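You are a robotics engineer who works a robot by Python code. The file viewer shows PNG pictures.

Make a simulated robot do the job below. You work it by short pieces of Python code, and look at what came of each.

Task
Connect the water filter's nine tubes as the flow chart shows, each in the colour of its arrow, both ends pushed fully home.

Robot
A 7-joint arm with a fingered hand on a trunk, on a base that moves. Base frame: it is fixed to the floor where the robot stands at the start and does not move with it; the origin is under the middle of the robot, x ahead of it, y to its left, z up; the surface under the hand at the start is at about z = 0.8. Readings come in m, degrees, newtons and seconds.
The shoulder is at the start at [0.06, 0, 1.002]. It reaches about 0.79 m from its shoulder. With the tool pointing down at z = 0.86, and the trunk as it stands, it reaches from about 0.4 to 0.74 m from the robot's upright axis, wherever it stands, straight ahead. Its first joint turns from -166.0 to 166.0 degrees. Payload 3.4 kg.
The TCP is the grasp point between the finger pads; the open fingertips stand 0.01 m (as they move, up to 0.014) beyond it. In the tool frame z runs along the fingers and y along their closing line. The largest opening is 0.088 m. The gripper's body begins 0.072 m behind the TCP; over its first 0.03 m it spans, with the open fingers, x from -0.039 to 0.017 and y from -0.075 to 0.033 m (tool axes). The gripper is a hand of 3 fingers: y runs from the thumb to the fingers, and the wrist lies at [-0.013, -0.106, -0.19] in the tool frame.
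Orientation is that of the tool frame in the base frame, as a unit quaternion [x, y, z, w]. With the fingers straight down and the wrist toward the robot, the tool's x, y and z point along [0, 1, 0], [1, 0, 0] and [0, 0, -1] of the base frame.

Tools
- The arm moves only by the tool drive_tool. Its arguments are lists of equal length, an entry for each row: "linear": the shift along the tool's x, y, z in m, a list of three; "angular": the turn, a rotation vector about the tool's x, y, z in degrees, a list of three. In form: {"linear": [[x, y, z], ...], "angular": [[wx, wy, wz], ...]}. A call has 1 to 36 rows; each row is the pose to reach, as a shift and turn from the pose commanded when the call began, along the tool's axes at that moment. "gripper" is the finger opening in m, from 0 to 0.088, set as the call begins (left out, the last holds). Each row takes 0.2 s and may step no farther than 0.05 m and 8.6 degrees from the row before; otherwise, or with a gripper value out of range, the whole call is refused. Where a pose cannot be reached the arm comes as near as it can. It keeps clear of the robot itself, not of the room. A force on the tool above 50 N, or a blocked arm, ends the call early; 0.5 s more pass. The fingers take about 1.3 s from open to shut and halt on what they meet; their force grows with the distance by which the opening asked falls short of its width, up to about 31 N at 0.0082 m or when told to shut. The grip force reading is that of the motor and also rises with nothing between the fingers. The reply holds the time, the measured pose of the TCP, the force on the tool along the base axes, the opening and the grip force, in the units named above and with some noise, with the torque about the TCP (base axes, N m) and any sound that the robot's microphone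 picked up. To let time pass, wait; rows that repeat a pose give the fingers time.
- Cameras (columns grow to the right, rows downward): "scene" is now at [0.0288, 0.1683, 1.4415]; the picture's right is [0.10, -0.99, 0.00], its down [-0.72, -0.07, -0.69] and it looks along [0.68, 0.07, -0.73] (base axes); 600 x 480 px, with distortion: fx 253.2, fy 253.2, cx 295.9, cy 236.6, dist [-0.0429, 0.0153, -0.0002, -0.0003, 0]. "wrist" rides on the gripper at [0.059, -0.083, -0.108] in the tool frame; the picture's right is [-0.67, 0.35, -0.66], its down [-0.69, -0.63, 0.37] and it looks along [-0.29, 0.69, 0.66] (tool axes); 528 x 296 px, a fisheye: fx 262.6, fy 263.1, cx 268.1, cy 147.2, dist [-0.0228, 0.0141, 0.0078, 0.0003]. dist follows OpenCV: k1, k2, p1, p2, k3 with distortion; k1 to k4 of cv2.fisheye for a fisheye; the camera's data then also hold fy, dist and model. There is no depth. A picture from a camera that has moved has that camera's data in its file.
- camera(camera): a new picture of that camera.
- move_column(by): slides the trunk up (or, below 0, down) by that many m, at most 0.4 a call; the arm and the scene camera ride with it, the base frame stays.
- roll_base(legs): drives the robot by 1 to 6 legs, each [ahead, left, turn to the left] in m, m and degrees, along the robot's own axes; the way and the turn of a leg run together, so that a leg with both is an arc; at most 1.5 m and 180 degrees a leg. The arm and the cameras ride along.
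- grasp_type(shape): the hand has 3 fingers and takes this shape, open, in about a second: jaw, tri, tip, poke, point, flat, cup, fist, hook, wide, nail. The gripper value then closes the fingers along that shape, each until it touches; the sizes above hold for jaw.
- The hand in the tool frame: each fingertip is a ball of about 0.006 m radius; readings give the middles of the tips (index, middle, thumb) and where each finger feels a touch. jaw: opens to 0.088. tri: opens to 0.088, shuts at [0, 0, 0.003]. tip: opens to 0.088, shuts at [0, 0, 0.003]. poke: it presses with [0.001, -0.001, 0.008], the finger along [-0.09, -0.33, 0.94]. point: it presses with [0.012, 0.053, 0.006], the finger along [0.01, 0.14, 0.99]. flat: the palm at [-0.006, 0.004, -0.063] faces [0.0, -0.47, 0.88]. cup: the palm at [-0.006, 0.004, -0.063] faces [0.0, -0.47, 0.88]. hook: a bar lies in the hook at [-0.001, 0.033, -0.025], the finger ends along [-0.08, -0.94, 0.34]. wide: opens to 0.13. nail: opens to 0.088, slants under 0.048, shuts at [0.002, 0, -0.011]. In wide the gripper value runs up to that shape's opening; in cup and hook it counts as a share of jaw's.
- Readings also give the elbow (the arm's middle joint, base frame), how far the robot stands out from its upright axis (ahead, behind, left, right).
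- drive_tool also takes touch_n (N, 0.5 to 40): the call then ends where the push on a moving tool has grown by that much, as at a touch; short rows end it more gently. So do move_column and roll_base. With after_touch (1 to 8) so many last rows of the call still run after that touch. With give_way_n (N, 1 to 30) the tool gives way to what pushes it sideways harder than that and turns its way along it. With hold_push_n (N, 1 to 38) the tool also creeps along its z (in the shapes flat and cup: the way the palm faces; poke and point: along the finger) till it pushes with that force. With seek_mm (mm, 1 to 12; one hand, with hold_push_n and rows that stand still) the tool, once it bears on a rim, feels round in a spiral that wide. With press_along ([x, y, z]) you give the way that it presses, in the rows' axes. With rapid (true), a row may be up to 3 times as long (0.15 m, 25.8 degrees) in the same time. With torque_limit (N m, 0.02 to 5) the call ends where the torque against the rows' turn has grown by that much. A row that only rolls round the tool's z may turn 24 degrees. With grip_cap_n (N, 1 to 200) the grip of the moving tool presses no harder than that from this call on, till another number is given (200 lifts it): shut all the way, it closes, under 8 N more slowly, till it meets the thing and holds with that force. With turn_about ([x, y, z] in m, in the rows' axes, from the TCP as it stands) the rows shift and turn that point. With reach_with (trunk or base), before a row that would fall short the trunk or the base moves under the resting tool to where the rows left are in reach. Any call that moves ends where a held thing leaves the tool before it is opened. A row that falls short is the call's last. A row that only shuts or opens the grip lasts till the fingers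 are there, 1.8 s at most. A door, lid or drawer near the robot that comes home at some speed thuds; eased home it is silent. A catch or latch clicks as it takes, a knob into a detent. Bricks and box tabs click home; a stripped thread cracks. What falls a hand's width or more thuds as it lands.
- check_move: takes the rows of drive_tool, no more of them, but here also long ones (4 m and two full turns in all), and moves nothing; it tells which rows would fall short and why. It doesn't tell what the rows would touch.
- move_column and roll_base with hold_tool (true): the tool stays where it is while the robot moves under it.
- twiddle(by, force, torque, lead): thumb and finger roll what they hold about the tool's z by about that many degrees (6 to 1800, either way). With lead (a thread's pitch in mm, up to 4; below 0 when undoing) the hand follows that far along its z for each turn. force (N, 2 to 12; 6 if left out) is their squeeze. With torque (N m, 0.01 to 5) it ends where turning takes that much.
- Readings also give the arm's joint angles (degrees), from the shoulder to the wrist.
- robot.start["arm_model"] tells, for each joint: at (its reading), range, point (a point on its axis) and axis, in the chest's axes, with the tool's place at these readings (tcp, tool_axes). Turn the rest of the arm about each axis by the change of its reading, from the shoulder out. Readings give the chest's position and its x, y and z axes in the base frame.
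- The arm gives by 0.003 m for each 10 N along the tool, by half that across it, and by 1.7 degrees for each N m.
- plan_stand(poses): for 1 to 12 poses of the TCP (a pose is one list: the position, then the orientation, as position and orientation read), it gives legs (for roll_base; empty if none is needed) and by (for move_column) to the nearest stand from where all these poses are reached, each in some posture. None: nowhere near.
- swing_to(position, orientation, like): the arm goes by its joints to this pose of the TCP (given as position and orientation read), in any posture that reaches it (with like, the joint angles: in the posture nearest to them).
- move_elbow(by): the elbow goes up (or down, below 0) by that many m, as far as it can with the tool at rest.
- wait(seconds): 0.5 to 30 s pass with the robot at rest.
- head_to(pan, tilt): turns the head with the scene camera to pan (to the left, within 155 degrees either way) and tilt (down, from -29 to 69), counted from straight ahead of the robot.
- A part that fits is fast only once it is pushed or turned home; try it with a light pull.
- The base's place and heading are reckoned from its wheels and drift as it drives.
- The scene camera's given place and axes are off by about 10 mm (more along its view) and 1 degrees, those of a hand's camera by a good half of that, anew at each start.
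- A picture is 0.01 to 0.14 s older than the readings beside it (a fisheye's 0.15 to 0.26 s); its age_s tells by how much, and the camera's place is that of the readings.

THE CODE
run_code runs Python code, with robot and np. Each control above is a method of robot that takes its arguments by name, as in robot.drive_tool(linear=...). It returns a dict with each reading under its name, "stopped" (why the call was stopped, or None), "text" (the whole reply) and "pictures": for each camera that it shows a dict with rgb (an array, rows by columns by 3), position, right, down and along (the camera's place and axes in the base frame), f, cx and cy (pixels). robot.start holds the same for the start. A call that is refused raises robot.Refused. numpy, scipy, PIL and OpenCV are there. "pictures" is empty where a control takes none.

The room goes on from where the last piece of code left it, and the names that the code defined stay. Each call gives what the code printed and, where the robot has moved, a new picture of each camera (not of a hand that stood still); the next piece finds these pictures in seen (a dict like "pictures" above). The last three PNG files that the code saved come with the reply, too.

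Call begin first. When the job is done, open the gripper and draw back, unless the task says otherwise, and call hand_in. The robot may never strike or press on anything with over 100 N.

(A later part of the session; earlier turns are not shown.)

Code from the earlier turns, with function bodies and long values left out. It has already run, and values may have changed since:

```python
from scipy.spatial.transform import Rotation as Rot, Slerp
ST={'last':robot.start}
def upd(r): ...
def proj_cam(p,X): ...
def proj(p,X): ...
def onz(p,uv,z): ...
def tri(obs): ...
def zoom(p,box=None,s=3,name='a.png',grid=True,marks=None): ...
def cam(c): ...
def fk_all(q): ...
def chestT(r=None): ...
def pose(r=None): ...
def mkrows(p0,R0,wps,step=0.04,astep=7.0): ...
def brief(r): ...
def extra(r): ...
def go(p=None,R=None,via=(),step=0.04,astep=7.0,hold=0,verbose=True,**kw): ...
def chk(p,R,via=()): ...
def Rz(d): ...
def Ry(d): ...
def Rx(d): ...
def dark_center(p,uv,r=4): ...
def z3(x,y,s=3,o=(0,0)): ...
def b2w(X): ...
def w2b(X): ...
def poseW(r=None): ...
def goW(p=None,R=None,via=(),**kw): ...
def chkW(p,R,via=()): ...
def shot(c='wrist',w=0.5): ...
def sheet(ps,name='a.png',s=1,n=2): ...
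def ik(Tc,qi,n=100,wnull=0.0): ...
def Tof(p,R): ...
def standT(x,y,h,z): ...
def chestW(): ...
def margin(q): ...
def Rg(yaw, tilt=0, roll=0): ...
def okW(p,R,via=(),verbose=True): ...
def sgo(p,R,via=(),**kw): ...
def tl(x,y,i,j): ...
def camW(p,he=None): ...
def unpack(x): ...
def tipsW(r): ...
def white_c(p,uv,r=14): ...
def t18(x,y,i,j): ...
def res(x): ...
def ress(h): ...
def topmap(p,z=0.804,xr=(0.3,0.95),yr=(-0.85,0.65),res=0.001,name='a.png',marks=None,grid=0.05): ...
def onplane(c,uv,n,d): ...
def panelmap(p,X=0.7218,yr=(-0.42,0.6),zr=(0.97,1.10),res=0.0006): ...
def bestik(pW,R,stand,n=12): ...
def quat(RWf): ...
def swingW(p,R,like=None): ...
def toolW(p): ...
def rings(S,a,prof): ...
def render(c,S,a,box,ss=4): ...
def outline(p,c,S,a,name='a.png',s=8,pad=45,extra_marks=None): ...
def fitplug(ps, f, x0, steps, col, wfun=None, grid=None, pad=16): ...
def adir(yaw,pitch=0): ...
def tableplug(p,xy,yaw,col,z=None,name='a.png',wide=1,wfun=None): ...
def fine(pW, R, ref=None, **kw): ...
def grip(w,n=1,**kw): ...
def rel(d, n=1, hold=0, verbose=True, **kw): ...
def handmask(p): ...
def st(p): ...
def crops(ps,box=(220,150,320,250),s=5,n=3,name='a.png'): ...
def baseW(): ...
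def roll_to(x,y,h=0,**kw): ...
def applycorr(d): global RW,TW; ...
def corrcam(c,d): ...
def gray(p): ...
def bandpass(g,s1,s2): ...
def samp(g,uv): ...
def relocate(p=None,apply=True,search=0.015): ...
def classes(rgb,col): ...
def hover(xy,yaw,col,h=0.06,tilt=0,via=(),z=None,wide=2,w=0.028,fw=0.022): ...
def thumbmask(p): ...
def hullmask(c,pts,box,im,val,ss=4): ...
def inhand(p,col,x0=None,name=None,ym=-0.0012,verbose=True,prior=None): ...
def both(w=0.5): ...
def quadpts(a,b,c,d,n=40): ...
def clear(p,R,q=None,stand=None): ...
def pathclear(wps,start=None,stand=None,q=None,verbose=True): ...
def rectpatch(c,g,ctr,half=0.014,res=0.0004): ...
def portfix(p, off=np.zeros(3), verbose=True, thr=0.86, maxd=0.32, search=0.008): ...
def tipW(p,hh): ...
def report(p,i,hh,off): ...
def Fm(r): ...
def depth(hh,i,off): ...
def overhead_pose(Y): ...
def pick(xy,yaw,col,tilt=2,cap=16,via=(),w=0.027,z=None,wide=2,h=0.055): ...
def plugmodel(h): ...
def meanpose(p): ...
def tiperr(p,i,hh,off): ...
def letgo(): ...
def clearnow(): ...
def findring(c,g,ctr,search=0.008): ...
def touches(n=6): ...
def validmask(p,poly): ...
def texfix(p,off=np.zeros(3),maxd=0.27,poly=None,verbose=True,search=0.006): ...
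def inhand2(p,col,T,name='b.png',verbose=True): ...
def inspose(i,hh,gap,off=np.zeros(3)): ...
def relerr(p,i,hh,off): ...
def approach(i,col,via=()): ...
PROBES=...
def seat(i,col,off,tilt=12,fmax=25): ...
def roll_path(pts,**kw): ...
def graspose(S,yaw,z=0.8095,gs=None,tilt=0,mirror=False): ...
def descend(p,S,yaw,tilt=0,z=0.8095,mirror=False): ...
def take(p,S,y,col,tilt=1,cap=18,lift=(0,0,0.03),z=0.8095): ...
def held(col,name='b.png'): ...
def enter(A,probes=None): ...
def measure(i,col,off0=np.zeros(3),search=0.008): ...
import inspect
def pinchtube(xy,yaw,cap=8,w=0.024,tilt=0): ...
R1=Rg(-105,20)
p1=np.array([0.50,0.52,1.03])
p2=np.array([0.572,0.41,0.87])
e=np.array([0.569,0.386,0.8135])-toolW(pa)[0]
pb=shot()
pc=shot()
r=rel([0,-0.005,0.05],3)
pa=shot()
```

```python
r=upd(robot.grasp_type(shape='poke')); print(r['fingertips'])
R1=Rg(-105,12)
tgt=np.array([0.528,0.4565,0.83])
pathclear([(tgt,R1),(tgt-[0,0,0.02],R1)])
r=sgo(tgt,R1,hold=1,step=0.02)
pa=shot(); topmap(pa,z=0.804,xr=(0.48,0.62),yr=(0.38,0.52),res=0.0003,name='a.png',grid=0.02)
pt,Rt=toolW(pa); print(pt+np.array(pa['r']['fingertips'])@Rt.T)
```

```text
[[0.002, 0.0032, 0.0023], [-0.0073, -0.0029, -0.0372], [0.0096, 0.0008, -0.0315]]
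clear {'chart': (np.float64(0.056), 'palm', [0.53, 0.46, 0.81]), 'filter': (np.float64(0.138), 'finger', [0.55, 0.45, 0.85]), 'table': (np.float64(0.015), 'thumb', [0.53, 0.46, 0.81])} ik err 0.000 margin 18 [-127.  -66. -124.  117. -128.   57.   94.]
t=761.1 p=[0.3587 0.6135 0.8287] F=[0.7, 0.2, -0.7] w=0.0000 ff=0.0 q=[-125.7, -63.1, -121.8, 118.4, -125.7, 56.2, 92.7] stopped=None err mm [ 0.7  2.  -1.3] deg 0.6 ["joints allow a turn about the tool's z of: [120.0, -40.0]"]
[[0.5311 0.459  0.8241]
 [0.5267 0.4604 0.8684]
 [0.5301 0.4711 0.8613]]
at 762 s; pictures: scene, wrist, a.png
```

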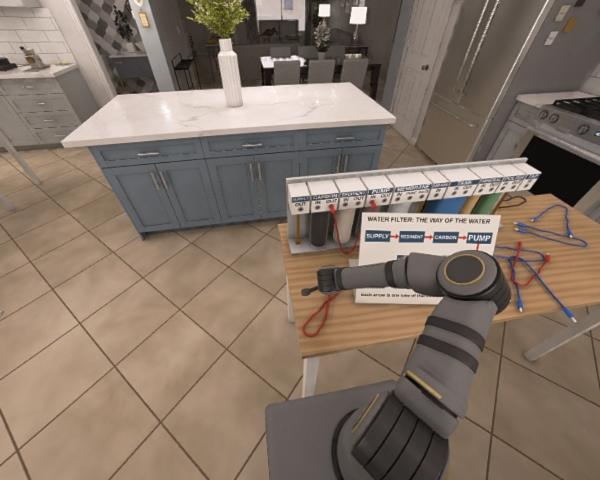

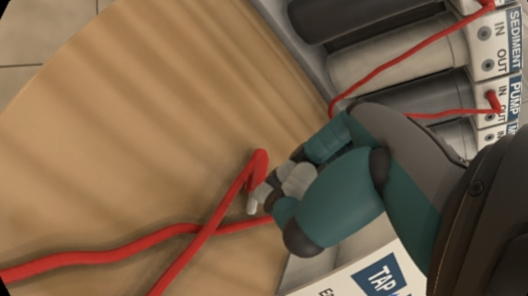

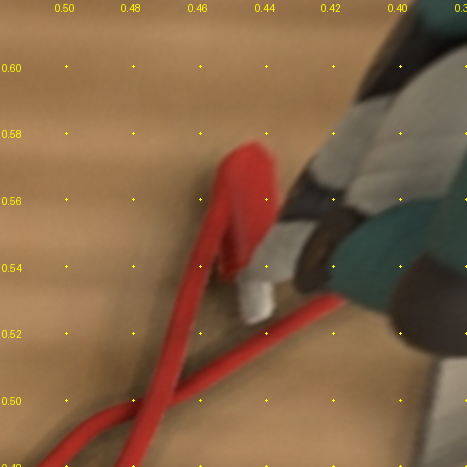

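```python
r=rel([-0.006,-0.003,-0.005],2,hold=1)
r=rel([0,0,-0.016],5,touch_n=1.5)
r=rel([0,0,0.001],1)
pb=shot()
r=rel([0.015,0.04,0],6,touch_n=3)
pc=shot()
r=rel([0.015,0.025,0],5,touch_n=3)
pd=shot()
crops([pb,pc,pd],box=(150,100,330,280),s=3,name='b.png')
topmap(pd,z=0.804,xr=(0.48,0.64),yr=(0.40,0.58),res=0.0003,name='a.png',grid=0.02)
```

```text
t=762.5 W=[0.5235 0.454  0.8245] F=[ 1.1  0.9 -0.1] w=0.0000 ff=0.0 []
t=764.2 W=[0.5242 0.4542 0.8101] F=[-0.3 -0.5  2.3] w=0.0000 ff=0.0 ['touch: [[0.004, 0.0031, 0.0089], -, -]', "stopped in row 5: the force on the tool changed by as much as was asked; the commanded pose now lies on the row's line, as far along as the tool got"]
t=764.7 W=[0.524  0.4544 0.8106] F=[ 0.6  0.6 -0.2] w=0.0000 ff=0.1 []
t=767.6 W=[0.5384 0.4937 0.812 ] F=[-0.3  0.5  0.4] w=0.0000 ff=0.1 []
t=769.7 W=[0.5533 0.5174 0.8095] F=[-0.8  0.2  0.1] w=0.0000 ff=0.2 []
at 770 s; pictures: scene, wrist, b.png, a.png
```

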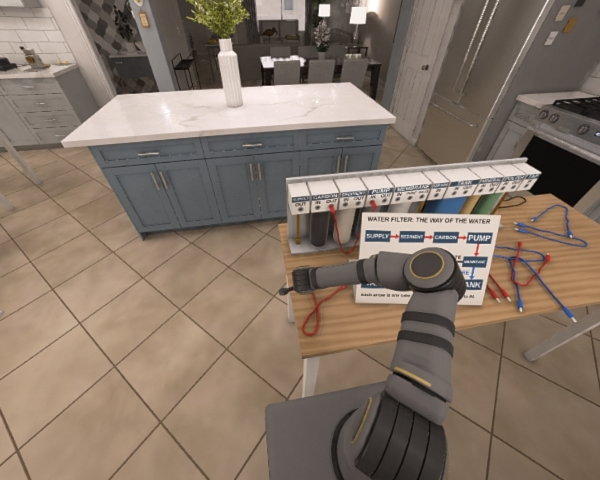

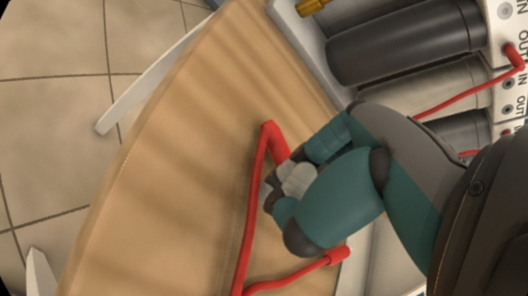

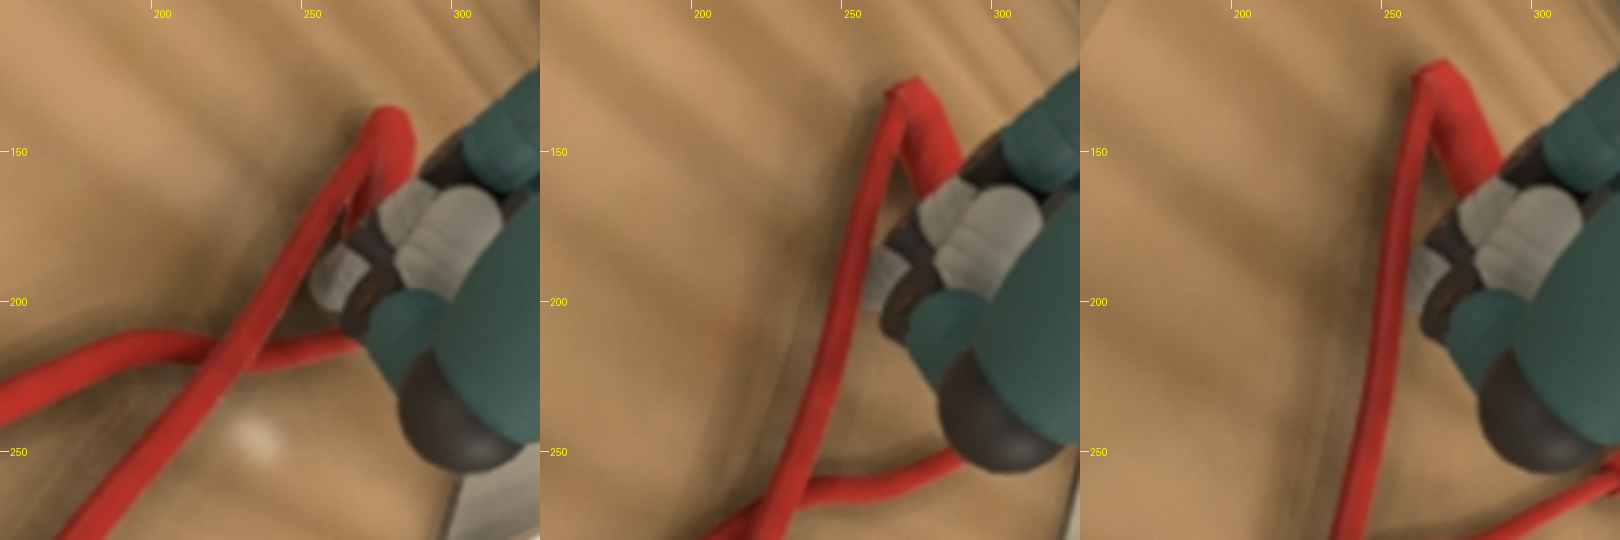

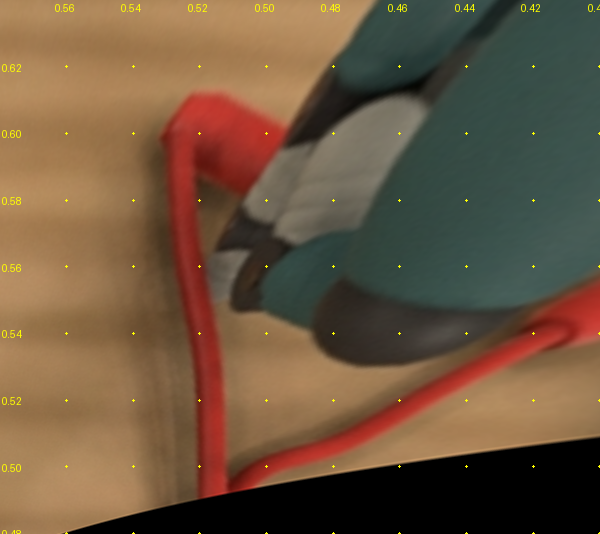

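```python
r=rel([0,-0.002,0.05],3)
upd(robot.grasp_type(shape='tri'))
grip(0.027,2,grip_cap_n=18)
pa=shot(); topmap(pa,z=0.806,xr=(0.48,0.66),yr=(0.38,0.58),res=0.0003,name='a.png',grid=0.02)
```

```text
t=771.3 W=[0.5539 0.5174 0.8606] F=[-0.6  1.   0.7] w=0.0000 ff=0.0 []
t=774.1 p=[0.3626 0.6775 0.8605] F=[0.3, -0.4, -0.6] w=0.0264 ff=0.0 q=[-134.2, -64.4, -115.4, 112.6, -117.4, 63.8, 89.4] stopped=None [[0.0063, 0.0175, 0.0032], [-0.0074, 0.0197, 0.0031], [-0.0003, -0.0189, 0.0021]] ['mean force: [-0.21, 0.13, -0.03]', "joints allow a turn about the tool's z of: [90.0, -150.0]"]
at 775 s; pictures: scene, wrist, a.png
```

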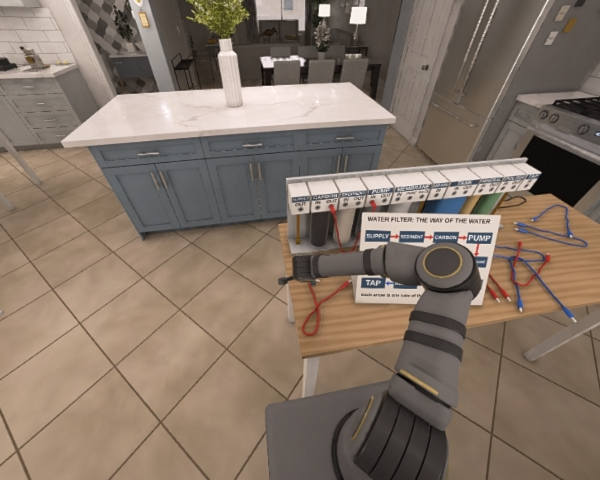

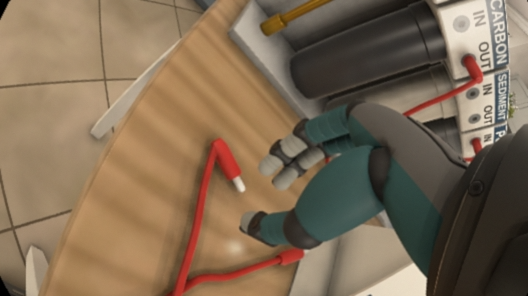

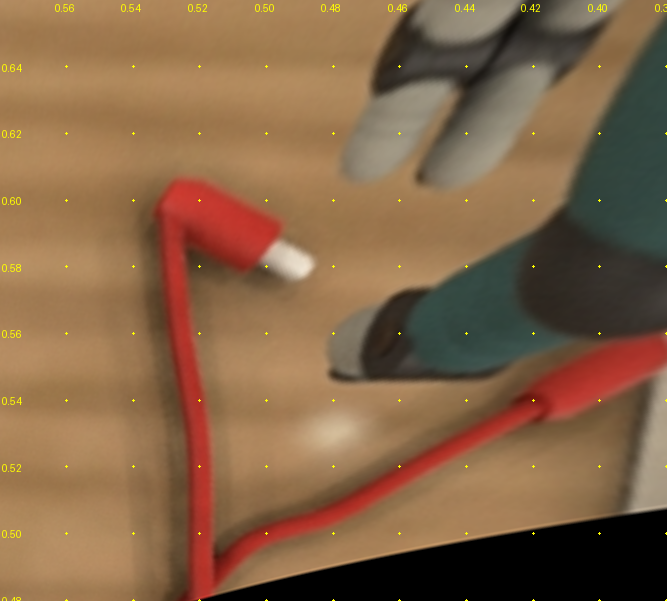

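```python
GS=0.012
def lost(r): return ('left the tool' in r['text']) or ('leaves the tool' in r['text']) or r['width']<0.003
def enter(A,probes=None,dmin=0.0052):
    probes=probes or PROBES
    i,off,hh,p=A['i'],A['off'],A['hh'],A['p']
    pp,R=inspose(i,hh,0.005,off); pr,Rr=poseW(); pt,Rt=toolW(p)
    Rd=Rt.T@R; d=Rt.T@(pp-pt); n=3
    rv=np.degrees(Rot.from_matrix(Rd).as_rotvec())
    r=upd(robot.drive_tool(linear=[(d*(k+1)/n).tolist() for k in range(n)]+[d.tolist()],angular=[(rv*(k+1)/n).tolist() for k in range(n)]+[rv.tolist()]))
    last=np.zeros(2); A['ps']=[]
    def dep(p): return (relerr(p,i,hh,off)+depth(hh,i,off)/1000)/2
    for pb in probes:
        d=np.array(pb)-last; last=np.array(pb)
        if np.abs(d).max()>0: rel([0,d[0],d[1]],1,hold=1,verbose=False)
        r=rel([0.012,0,0],10,touch_n=2.0,verbose=False)
        if lost(r): print('LOST',r['text'][:200]); return False
        p=shot(); A['ps'].append(p); e=dep(p); F=Fm(p['r']); print('  probe',np.round(np.array(pb)*1000,1),'tip-port',(e*1000).round(1),F.round(1),r['stopped'] and 'touch','w %.4f'%r['width'])
        if e[0]>dmin or (not r['stopped'] and F[0]>-2):
            for k in range(10):
                r=rel([0.0016,np.clip(F[1]*0.00025,-0.0005,0.0005),np.clip((F[2]+0.2)*0.00025,-0.0005,0.0005)],1,hold=2,verbose=False)
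                if lost(r): print('LOST'); return False
                F=Fm(r); d=depth(hh,i,off)[0]; print('    %.1f'%d,F.round(1),[l for l in extra(r) if l.startswith(('heard','stop'))] or '',end=';')
                if F[0]<-6.5 or d>14 or (F[0]<-4.5 and d<6.5): break
            p=shot(); A['ps'].append(p); e=dep(p); print('\n  final tip-port',(e*1000).round(1),'w %.4f'%r['width']); A['p2']=p; A['e']=e
            crops([A['p']]+A['ps'][-2:],box=(220,160,320,250),name='c.png')
            if e[0]>0.009: return True
            rel([-0.002,0,0],1,verbose=False)
        rel([-0.005-max(e[0],0),0,0],2,hold=1,verbose=False)
    crops([A['p']]+A['ps'][-2:],box=(220,160,320,250),name='c.png')
    print('  NOT IN'); return False
p,S,y=hover((0.586,0.501),-117,'r',h=0.05,tilt=1,w=0.022)
```

```text
t=775.9 p=[0.3985 0.6626 0.8603] F=[-0.9, -0.6, 0.1] w=0.0206 ff=0.0 q=[-130.0, -68.3, -114.0, 106.3, -115.8, 60.1, 95.5] stopped=None err mm [ 1.7 -0.1  0.8] deg 0.4 ["joints allow a turn about the tool's z of: [90.0, -40.0]"]
plug [0.5843 0.5034 0.8063] yaw -116.3 loss 461.2
at 776 s; pictures: scene, wrist, a.png
```

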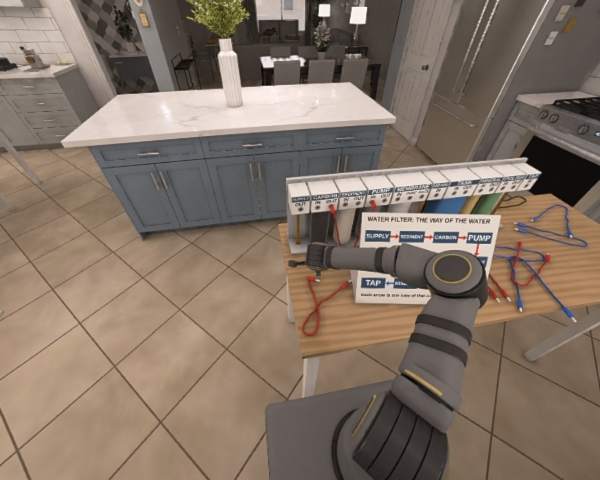

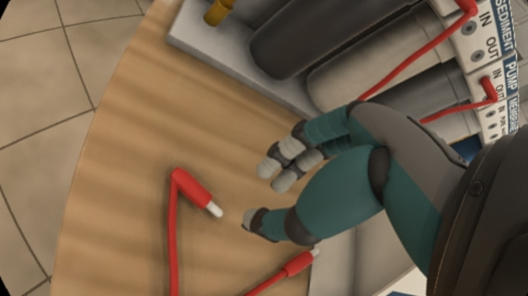

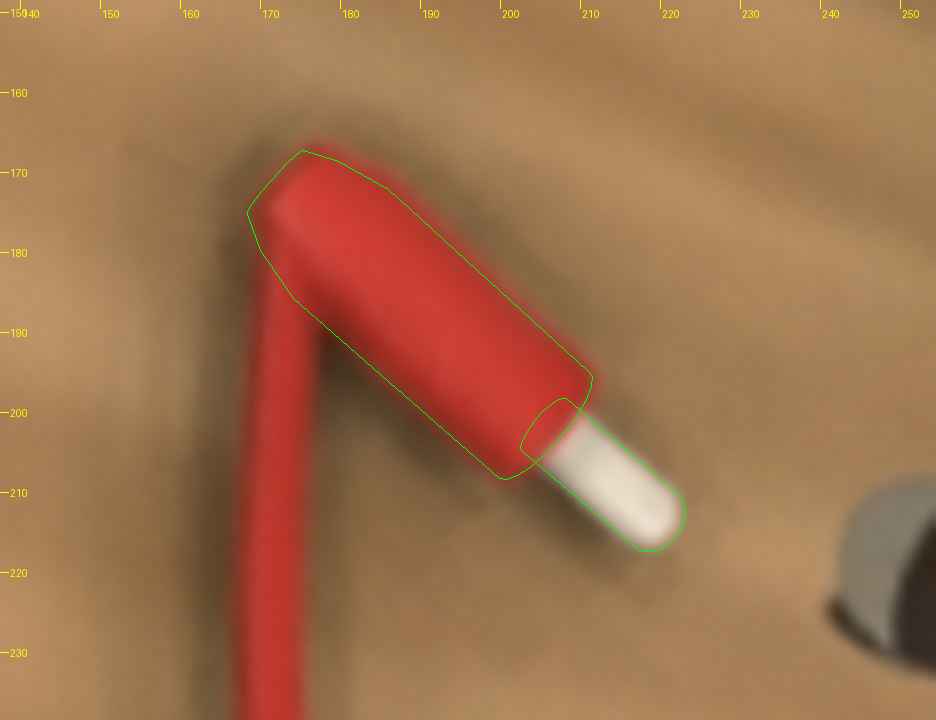

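```python
hh=take(p,S,y,'r',tilt=1,cap=18)
```

```text
{'chart': (0.107, 'palm'), 'filter': (0.096, 'finger'), 'table': (0.015, 'thumb')}
  lateral err [-0.6 -1.6] h 0.0139
t=779.5 W=[0.5893 0.5128 0.813 ] F=[-0.9  0.1  0.3] w=0.0219 ff=0.0 ["stopped in row 5: the force on the tool changed by as much as was asked; the commanded pose now lies on the row's line, as far along as the tool got"]
t=781.9 p=[0.3977 0.6859 0.8114] F=[-0.2, 0.6, 2.9] w=0.0078 ff=18.3 q=[-136.2, -74.8, -119.0, 102.2, -123.0, 59.6, 100.8] stopped=None [[0.0078, 0.0104, 0.0023], [-0.0085, 0.009, 0.0027], [-0.0003, -0.0098, 0.0016]] ['mean force: [0.38, -0.24, 3.0]', 'touch: [[0.0084, 0.007, 0.0041], [-0.008, 0.0049, 0.0038], [0.0, -0.0072, 0.0029]]', "joints allow a turn about the tool's z of: [70.0, -40.0]"]
  t=784.1 w=0.0076 ff=18.7 tip
  in hand: shoulder -12.9 z 6.6 pitch 0.3 kink -126 | touch y -0.9 z 3.5 yaw 2.6 pitch 9.3 tip [-28.9  -2.3   5.6] loss 118
at 784 s; pictures: scene, wrist, b.png
```

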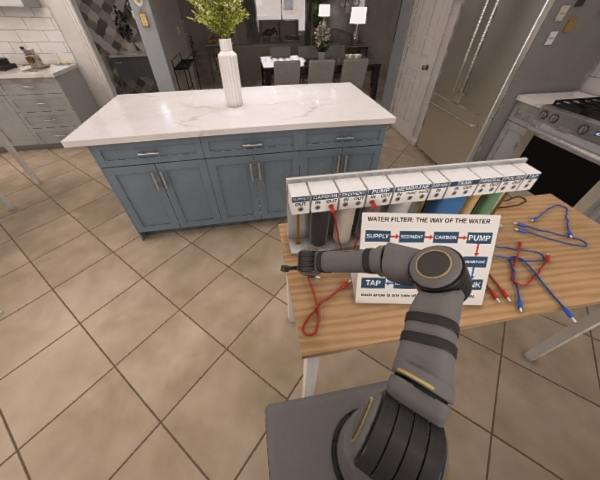

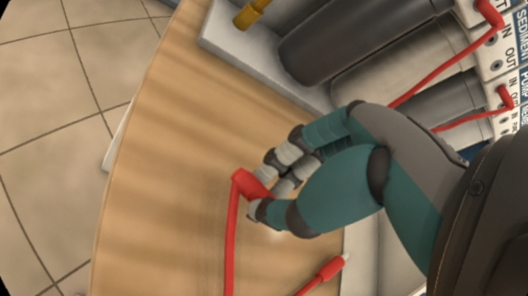

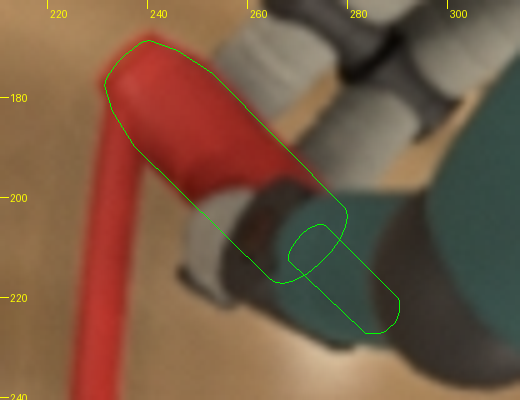

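```python
def press_table(f=3.0,n=6):
    for k in range(n):
        r=rel([0,0,0],1,hold=2,verbose=False); F=Fm(r)
        if F[2]>f-0.8: break
        rel([0,0,-np.clip((f-F[2])*0.0005,0.0005,0.0015)],1,verbose=False)
    print('  on table z %.4f Fz %.1f'%(poseW()[0][2],F[2]),r.get('touch')); return r
r=rel([0,0,-0.032],8,touch_n=2.5)
grip(0.019,2)
press_table()
pa=shot(); pt,Rt=toolW(pa); S0=pt+Rt@np.array([-0.012,-0.001,0.003]); S,y=tableplug(pa,S0[:2],y,'r',wfun=handmask); print('in tool',(Rt.T@(S-pt)*1000).round(1),pt)
```

```text
t=786.5 W=[0.5893 0.5123 0.8137] F=[-0.2 -1.   1.9] w=0.0072 ff=17.7 ['touch: [[0.0068, 0.008, 0.0041], [-0.0069, 0.0043, 0.003], [0.0003, -0.0066, 0.0034]]', "stopped in row 8: the force on the tool changed by as much as was asked; the commanded pose now lies on the row's line, as far along as the tool got"]
t=788.2 p=[0.3975 0.6848 0.8133] F=[-1.0, 0.6, -0.4] w=0.0184 ff=0.0 q=[-137.8, -72.1, -121.5, 102.3, -121.2, 57.2, 102.3] stopped=None [[0.0075, 0.0152, 0.0035], [-0.0071, 0.015, 0.0033], [-0.0001, -0.0162, 0.0028]] ['mean force: [0.29, -0.22, 0.63]', "joints allow a turn about the tool's z of: [70.0, -40.0]"]
  on table z 0.8095 Fz 3.1 [None, None, [0.0027, -0.0187, 0.0094]]
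plug [0.5792 0.5055 0.8063] yaw -128.8 loss 997.4
in tool [-11.2  -6.2   4. ] [0.5897 0.5128 0.8101]
at 793 s; pictures: scene, wrist, a.png
```

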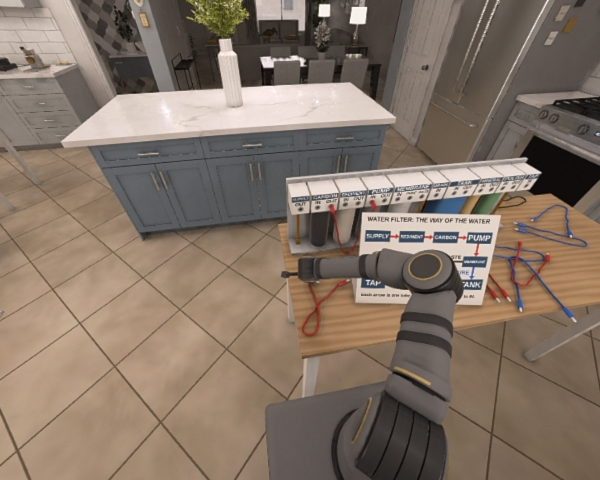

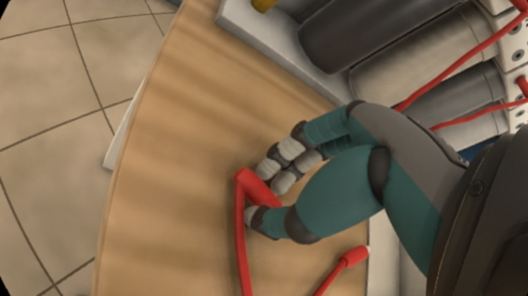

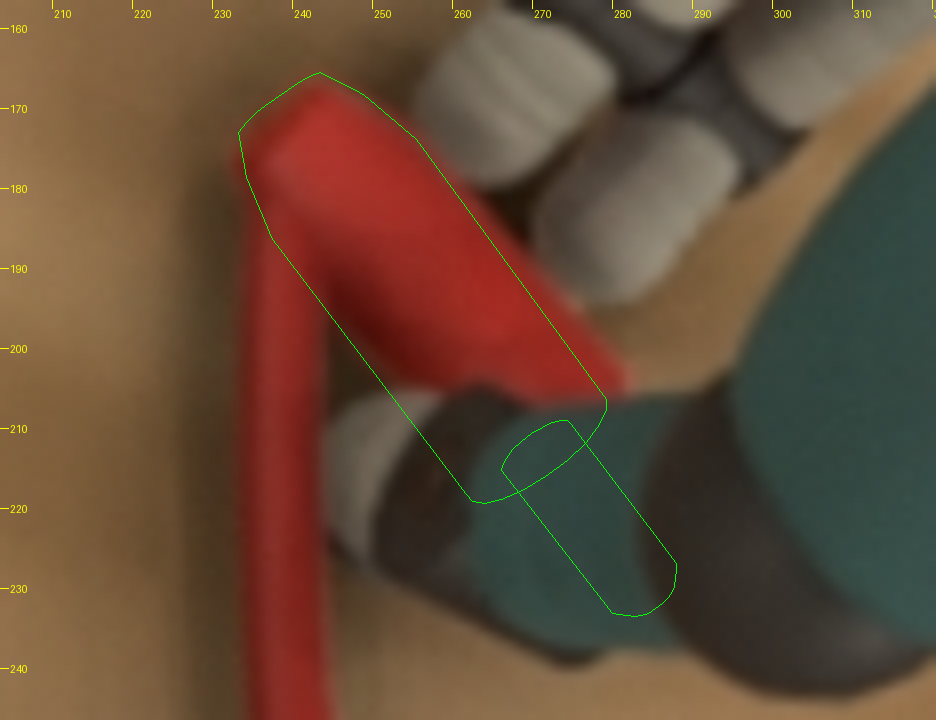

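```python
grip(0.0,3,grip_cap_n=18,hold_push_n=5)
rel([0,0,0.03],3)
hh=held('r')
print(touches(3))
```

```text
t=794.7 p=[0.3967 0.6864 0.8093] F=[-0.5, 0.1, 4.1] w=0.0087 ff=18.0 q=[-138.0, -72.5, -121.7, 102.0, -121.6, 57.2, 102.7] stopped=None [[0.0063, 0.0084, 0.0034], [-0.0083, 0.009, 0.0026], [0.0004, -0.0124, 0.0021]] ['mean force: [-0.53, -0.27, 4.18]', 'touch: [[0.0064, 0.0067, 0.0042], [-0.0083, 0.0059, 0.0027], [0.0002, -0.0087, 0.003]]', "joints allow a turn about the tool's z of: [70.0, -40.0]"]
t=796.1 W=[0.5872 0.5126 0.8369] F=[-0.3  0.9  0.4] w=0.0086 ff=18.0 ['touch: [[0.0074, 0.0059, 0.0025], [-0.0082, 0.0062, 0.0027], [-0.0002, -0.0079, 0.0017]]']
  t=798.4 w=0.0086 ff=18.2 tip
  in hand: shoulder -13.6 z 3.8 pitch -1.3 kink -125 | touch y -1.2 z 2.7 yaw 2.0 pitch 2.3 tip [-29.6  -2.2   2.7] loss 117
(array([[ 0.0084,  0.0066,  0.0029],
       [-0.0058,  0.0055,  0.0028],
       [ 0.0011, -0.0082,  0.0021]]), array([[0.0001, 0.0004, 0.0003],
       [0.0004, 0.0003, 0.0004],
       [0.0001, 0.0003, 0.0002]]))
at 801 s; pictures: scene, wrist, b.png
```

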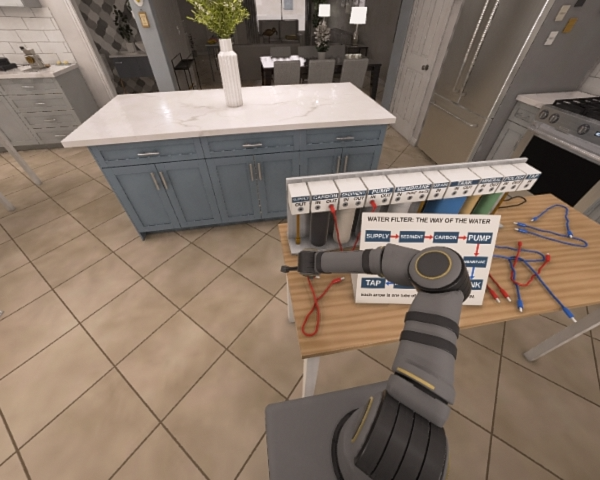

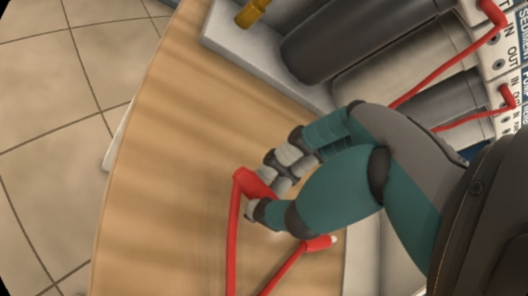

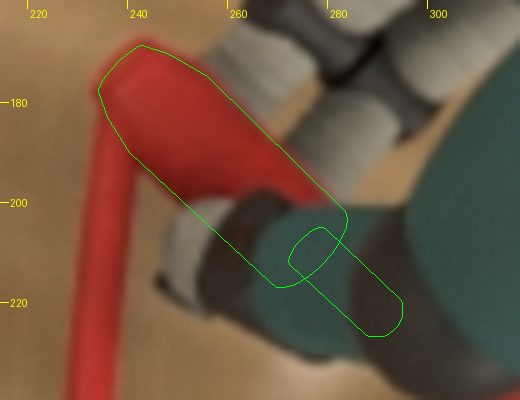

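```python
def take(p,S,y,col,tilt=1,cap=18,lift=(0,0,0.03),z=0.8095,mirror=False):
    gp,gR=graspose(S,y,tilt=tilt,z=z,mirror=mirror); print({k:(round(float(v[0]),3),v[1]) for k,v in clear(gp,gR).items()})
    descend(p,S,y,tilt=tilt,z=z,mirror=mirror)
    press_table()
    r=upd(robot.drive_tool(linear=[[0,0,0]]*3,angular=[[0,0,0]]*3,gripper=0.0,grip_cap_n=cap,hold_push_n=5))
    rel(lift,3,verbose=False)
    if mirror: print(touches(2)[0],ST['last']['width']); return None
    return held(col)
wp=[(np.array([0.53,0.52,0.95]),Rg(-100,0)),(np.array([0.48,0.52,1.12]),Rg(-70,0)),(np.array([0.47,0.52,1.25]),Rg(-50,0))]
pathclear(wp)
r=sgo(*wp[-1],via=wp[:-1],step=0.02,astep=5,hold=1)
ps=shot('scene'); zoom(ps,(240,140,400,380),s=4,name='a.png')
```

```text
clear {'chart': (np.float64(0.103), 'palm', [0.58, 0.51, 0.86]), 'filter': (np.float64(0.113), 'finger', [0.58, 0.51, 0.86]), 'table': (np.float64(0.061), 'thumb', [0.58, 0.51, 0.86])} ik err 0.000 margin 18 [-106.  -58.  -53.   87.  -51.   85.   -4.]
t=806.7 p=[0.2807 0.6519 1.2503] F=[-0.6, -0.5, -0.4] w=0.0091 ff=17.6 q=[-106.1, -58.6, -53.3, 87.3, -50.7, 85.5, -4.3] stopped=None err mm [-1.7 -0.6  0.3] deg 0.2 ['touch: [[0.0083, 0.0077, 0.0038], [-0.0079, 0.0054, 0.0006], [0.0011, -0.0079, 0.0028]]', "joints allow a turn about the tool's z of: [150.0, -60.0]"]
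at 809 s; pictures: scene, wrist, a.png
```

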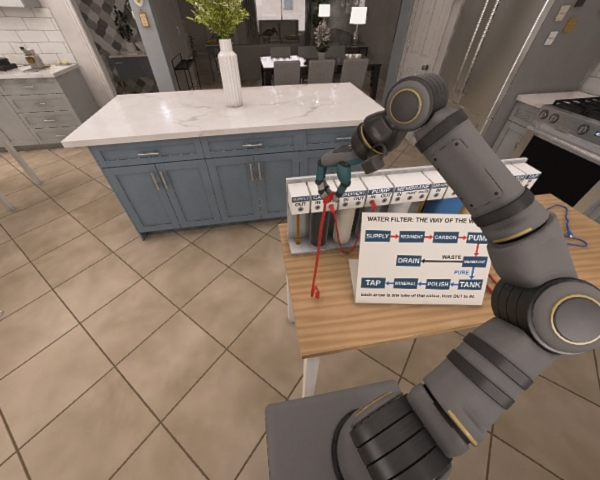

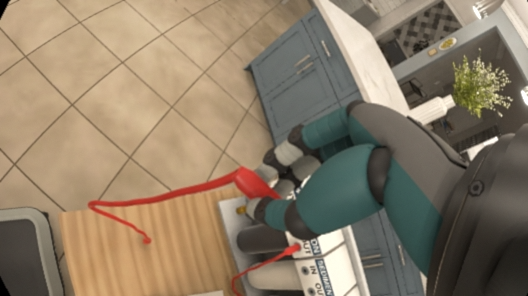

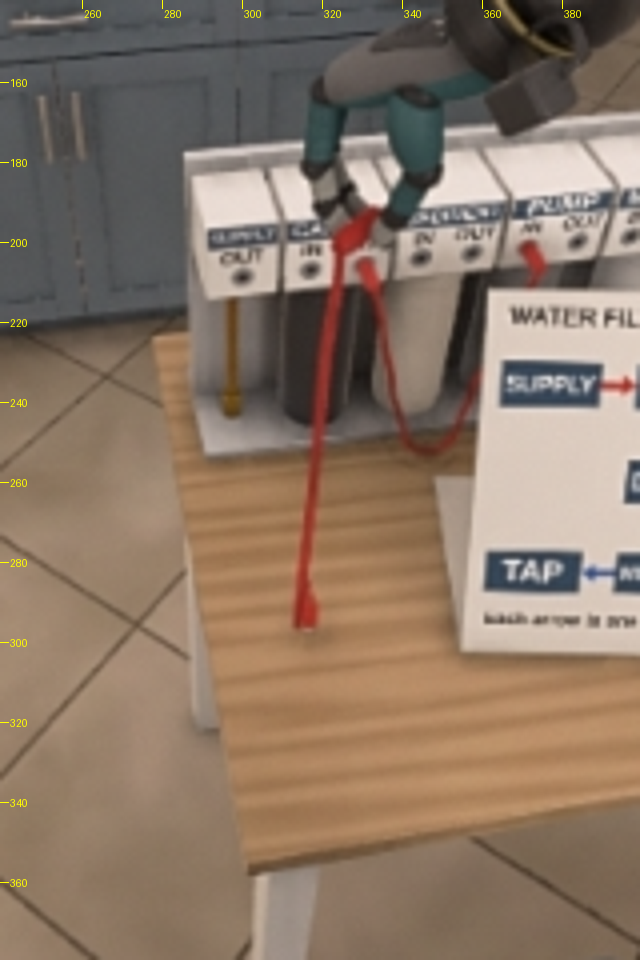

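```python
r=sgo(np.array([0.43,0.51,1.29]),Rg(-35,0),step=0.02,astep=5,verbose=False)
roll_to(0.03,0.275,0,hold_tool=True)
r=upd(robot.head_to(pan=10,tilt=45))
ps=relocate(); zoom(ps,(220,140,400,400),s=4,name='a.png'); print(poseW()[0],ST['last']['joint angles'])
hh=held('r')
```

```text
base [ 0.0327  0.2684 -0.0503] stopped None ['touch: [[0.0074, 0.007, 0.0025], [-0.0081, 0.0067, 0.0031], [0.0002, -0.0074, 0.0021]]'] w 0.0086
relocate [-0.0013  0.0011 -0.0886] scores [0.   0.14 0.02 0.11 0.61 0.96 0.93 0.96 0.94 0.94 0.96 0.97]
base [ 0.0318  0.2694 -0.1389]
[0.4328 0.5033 1.2909] [-139.8, -39.5, -64.9, 74.9, -43.4, 80.4, 4.6]
  t=819.4 w=0.0084 ff=18.3 tip
  in hand: shoulder -14.3 z 4.0 pitch -1.5 kink -89 | touch y -0.7 z 2.5 yaw -4.1 pitch -6.1 tip [-30.2   1.5   2. ] loss 11
at 819 s; pictures: scene, wrist, a.png, b.png
```

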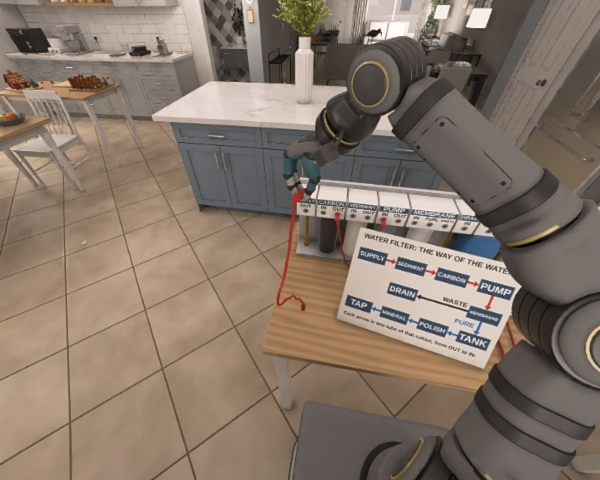

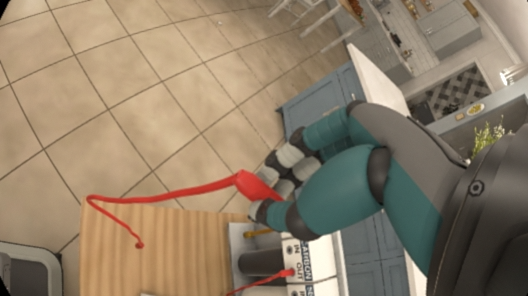

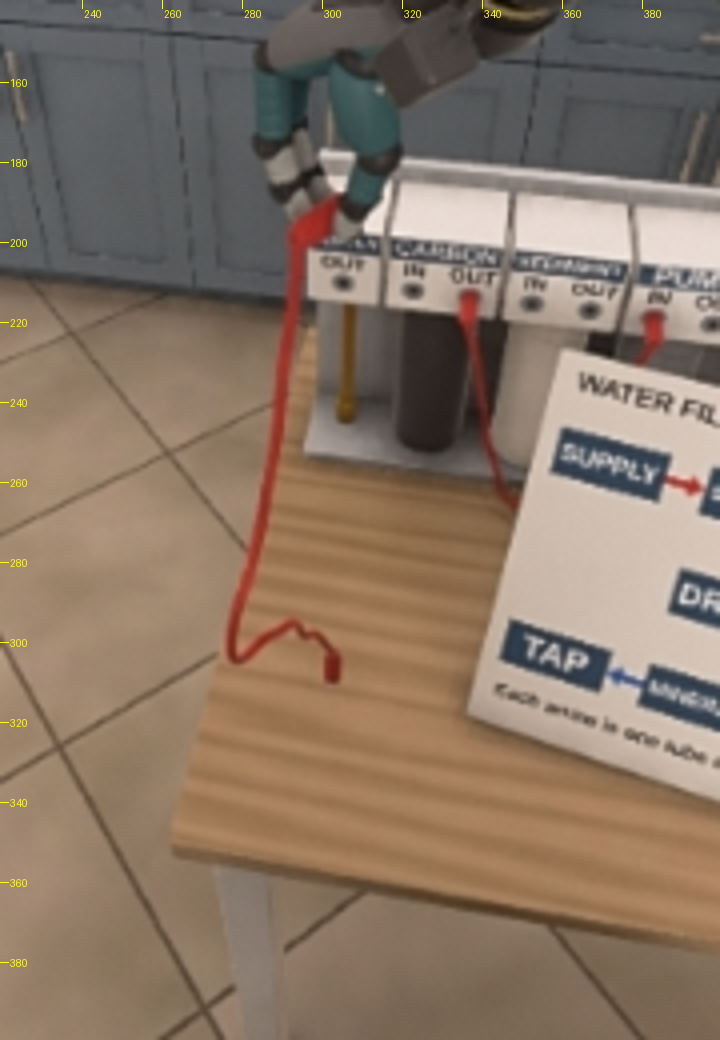

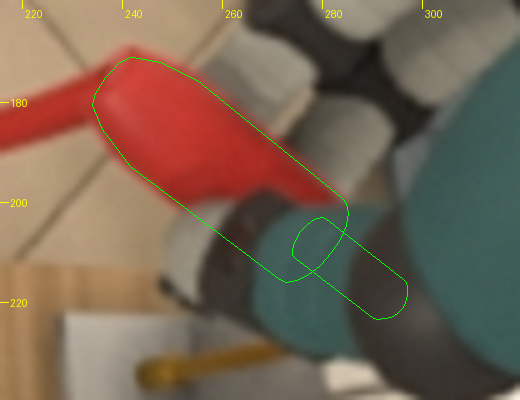

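```python
pw=shot()
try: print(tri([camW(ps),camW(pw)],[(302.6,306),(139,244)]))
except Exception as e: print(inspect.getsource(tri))
wp=[(np.array([0.41,0.535,1.285]),Rg(-25,0)),(np.array([0.42,0.535,1.22]),Rg(-20,0)),(np.array([0.555,0.50,1.12]),Rg(-5,0))]
pathclear(wp)
r=sgo(*wp[1],via=wp[:1],step=0.012,astep=3,hold=1)
p1=shot('scene')
r=sgo(*wp[2],step=0.015,astep=3,hold=1)
p2=shot('scene')
crops([p1,p2],box=(240,170,380,370),s=4,name='a.png')
```

```text
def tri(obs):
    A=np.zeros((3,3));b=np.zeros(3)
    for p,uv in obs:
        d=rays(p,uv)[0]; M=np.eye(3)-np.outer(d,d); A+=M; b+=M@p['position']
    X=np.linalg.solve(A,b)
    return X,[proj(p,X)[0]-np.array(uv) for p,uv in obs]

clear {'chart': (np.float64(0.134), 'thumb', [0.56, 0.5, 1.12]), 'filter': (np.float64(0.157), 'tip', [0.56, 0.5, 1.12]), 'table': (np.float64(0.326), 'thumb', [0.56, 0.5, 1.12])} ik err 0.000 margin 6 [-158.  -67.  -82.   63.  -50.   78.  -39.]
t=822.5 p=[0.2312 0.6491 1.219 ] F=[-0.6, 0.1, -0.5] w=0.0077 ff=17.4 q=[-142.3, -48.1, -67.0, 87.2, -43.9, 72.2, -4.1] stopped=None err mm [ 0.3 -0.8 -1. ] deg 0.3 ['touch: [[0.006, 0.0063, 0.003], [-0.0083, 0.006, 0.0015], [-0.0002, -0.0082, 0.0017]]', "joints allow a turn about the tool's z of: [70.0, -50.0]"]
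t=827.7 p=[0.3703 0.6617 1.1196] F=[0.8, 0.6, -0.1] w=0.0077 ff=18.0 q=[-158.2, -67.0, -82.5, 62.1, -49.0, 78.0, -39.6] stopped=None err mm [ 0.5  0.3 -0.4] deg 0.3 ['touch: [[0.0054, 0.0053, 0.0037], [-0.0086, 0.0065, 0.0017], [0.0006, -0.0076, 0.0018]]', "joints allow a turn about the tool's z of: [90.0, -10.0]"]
at 830 s; pictures: scene, wrist, a.png
```

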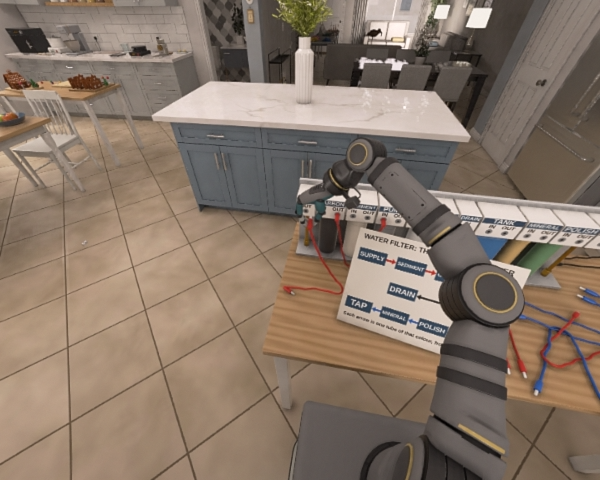

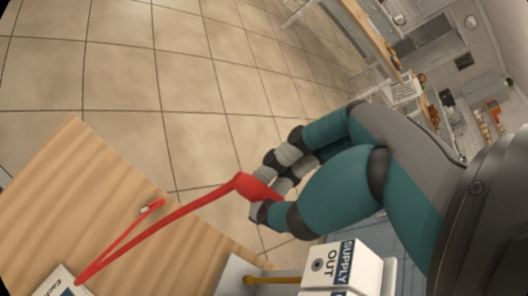

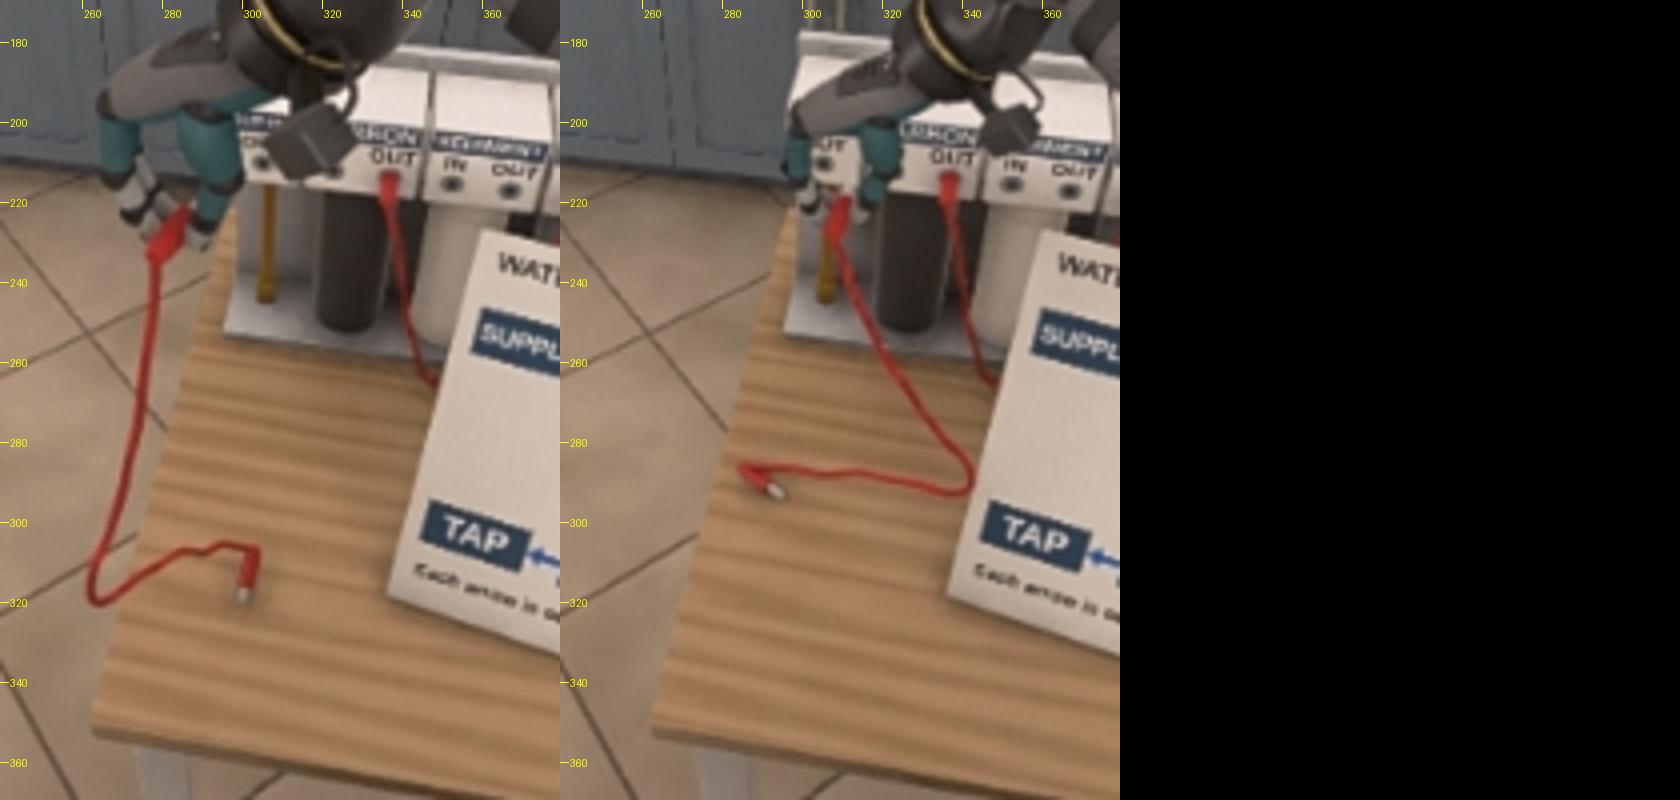

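```python
wp=[(np.array([0.56,0.44,1.20]),Rg(-12,0))]
pathclear(wp)
r=sgo(*wp[0],step=0.012,astep=3,hold=1)
p1=shot('scene'); pw=shot()
crops([p1],box=(240,170,380,370),s=4,name='a.png',n=1)
```

```text
clear {'chart': (np.float64(0.134), 'thumb', [0.56, 0.49, 1.14]), 'filter': (np.float64(0.16), 'tip', [0.56, 0.49, 1.14]), 'table': (np.float64(0.341), 'thumb', [0.56, 0.49, 1.14])} ik err 0.000 margin 7 [-155.  -60.  -79.   52.  -46.   88.  -38.]
t=835.1 p=[0.3945 0.6059 1.2005] F=[-0.5, 0.0, -0.1] w=0.0077 ff=17.3 q=[-155.8, -59.5, -79.4, 50.5, -45.6, 88.4, -38.8] stopped=None err mm [ 0.1 -0.5  0.5] deg 0.6 ['touch: [[0.008, 0.0065, 0.003], [-0.0086, 0.0064, 0.0021], [0.0005, -0.0078, 0.0025]]', "joints allow a turn about the tool's z of: [100.0, -10.0]"]
at 839 s; pictures: scene, wrist, a.png
```

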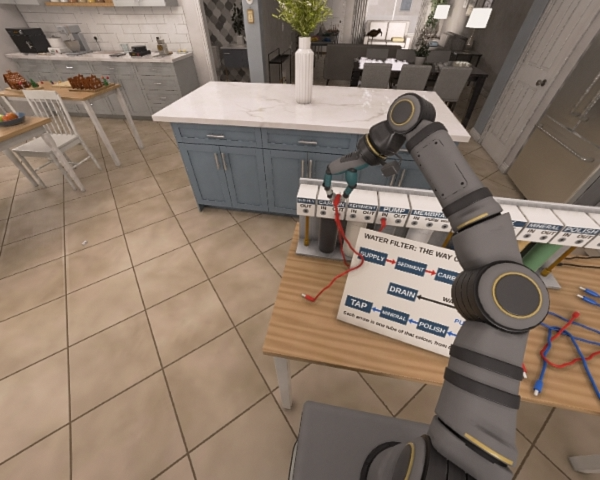

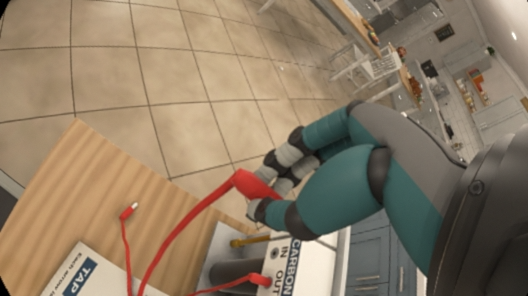

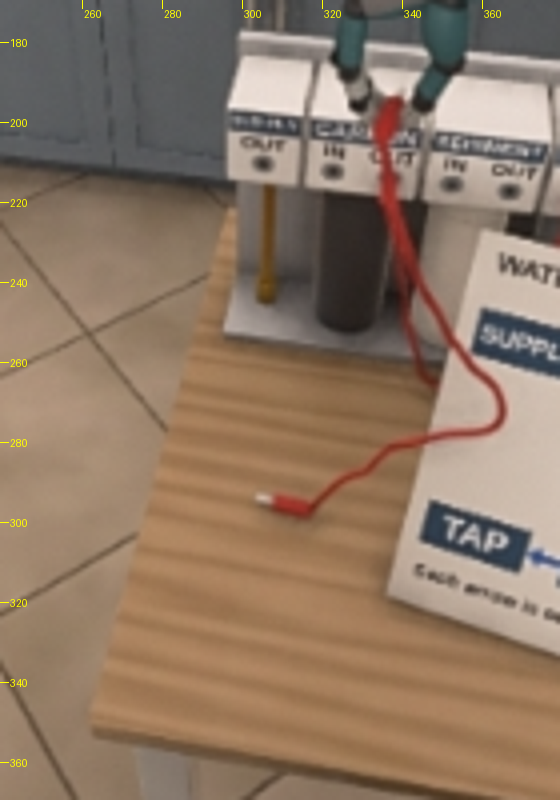

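```python
wp=[(np.array([0.50,0.49,1.25]),Rg(-18,0)),(np.array([0.385,0.52,1.255]),Rg(-22,0)),(np.array([0.385,0.52,1.19]),Rg(-22,0))]
pathclear(wp)
r=sgo(*wp[1],via=wp[:1],step=0.012,astep=3,hold=2,verbose=False)
p0=shot('scene')
r=sgo(*wp[2],step=0.01,astep=3,hold=1,verbose=False)
p1=shot('scene')
r=sgo(np.array([0.47,0.52,1.17]),Rg(-15,0),step=0.01,astep=3,hold=1)
p2=shot('scene')
crops([p0,p1,p2],box=(240,170,380,370),s=3,name='a.png',n=3)
```

```text
clear {'chart': (np.float64(0.173), 'tip', [0.55, 0.45, 1.21]), 'filter': (np.float64(0.207), 'tip', [0.55, 0.45, 1.21]), 'table': (np.float64(0.381), 'forearm', [0.55, 0.45, 1.21])} ik err 0.000 margin 10 [-129.  -48.  -61.  103.  -42.   65.    1.]
t=853.2 p=[0.2847 0.6516 1.1682] F=[-1.2, -1.6, 0.2] w=0.0080 ff=18.1 q=[-145.1, -56.0, -74.6, 84.9, -46.1, 70.0, -15.8] stopped=None err mm [ 1.7 -0.7 -1.8] deg 0.4 ['touch: [[0.0083, 0.0065, 0.003], [-0.0072, 0.0063, 0.0016], [0.0011, -0.0077, 0.0017]]', "joints allow a turn about the tool's z of: [90.0, -40.0]"]
at 855 s; pictures: scene, wrist, a.png
```

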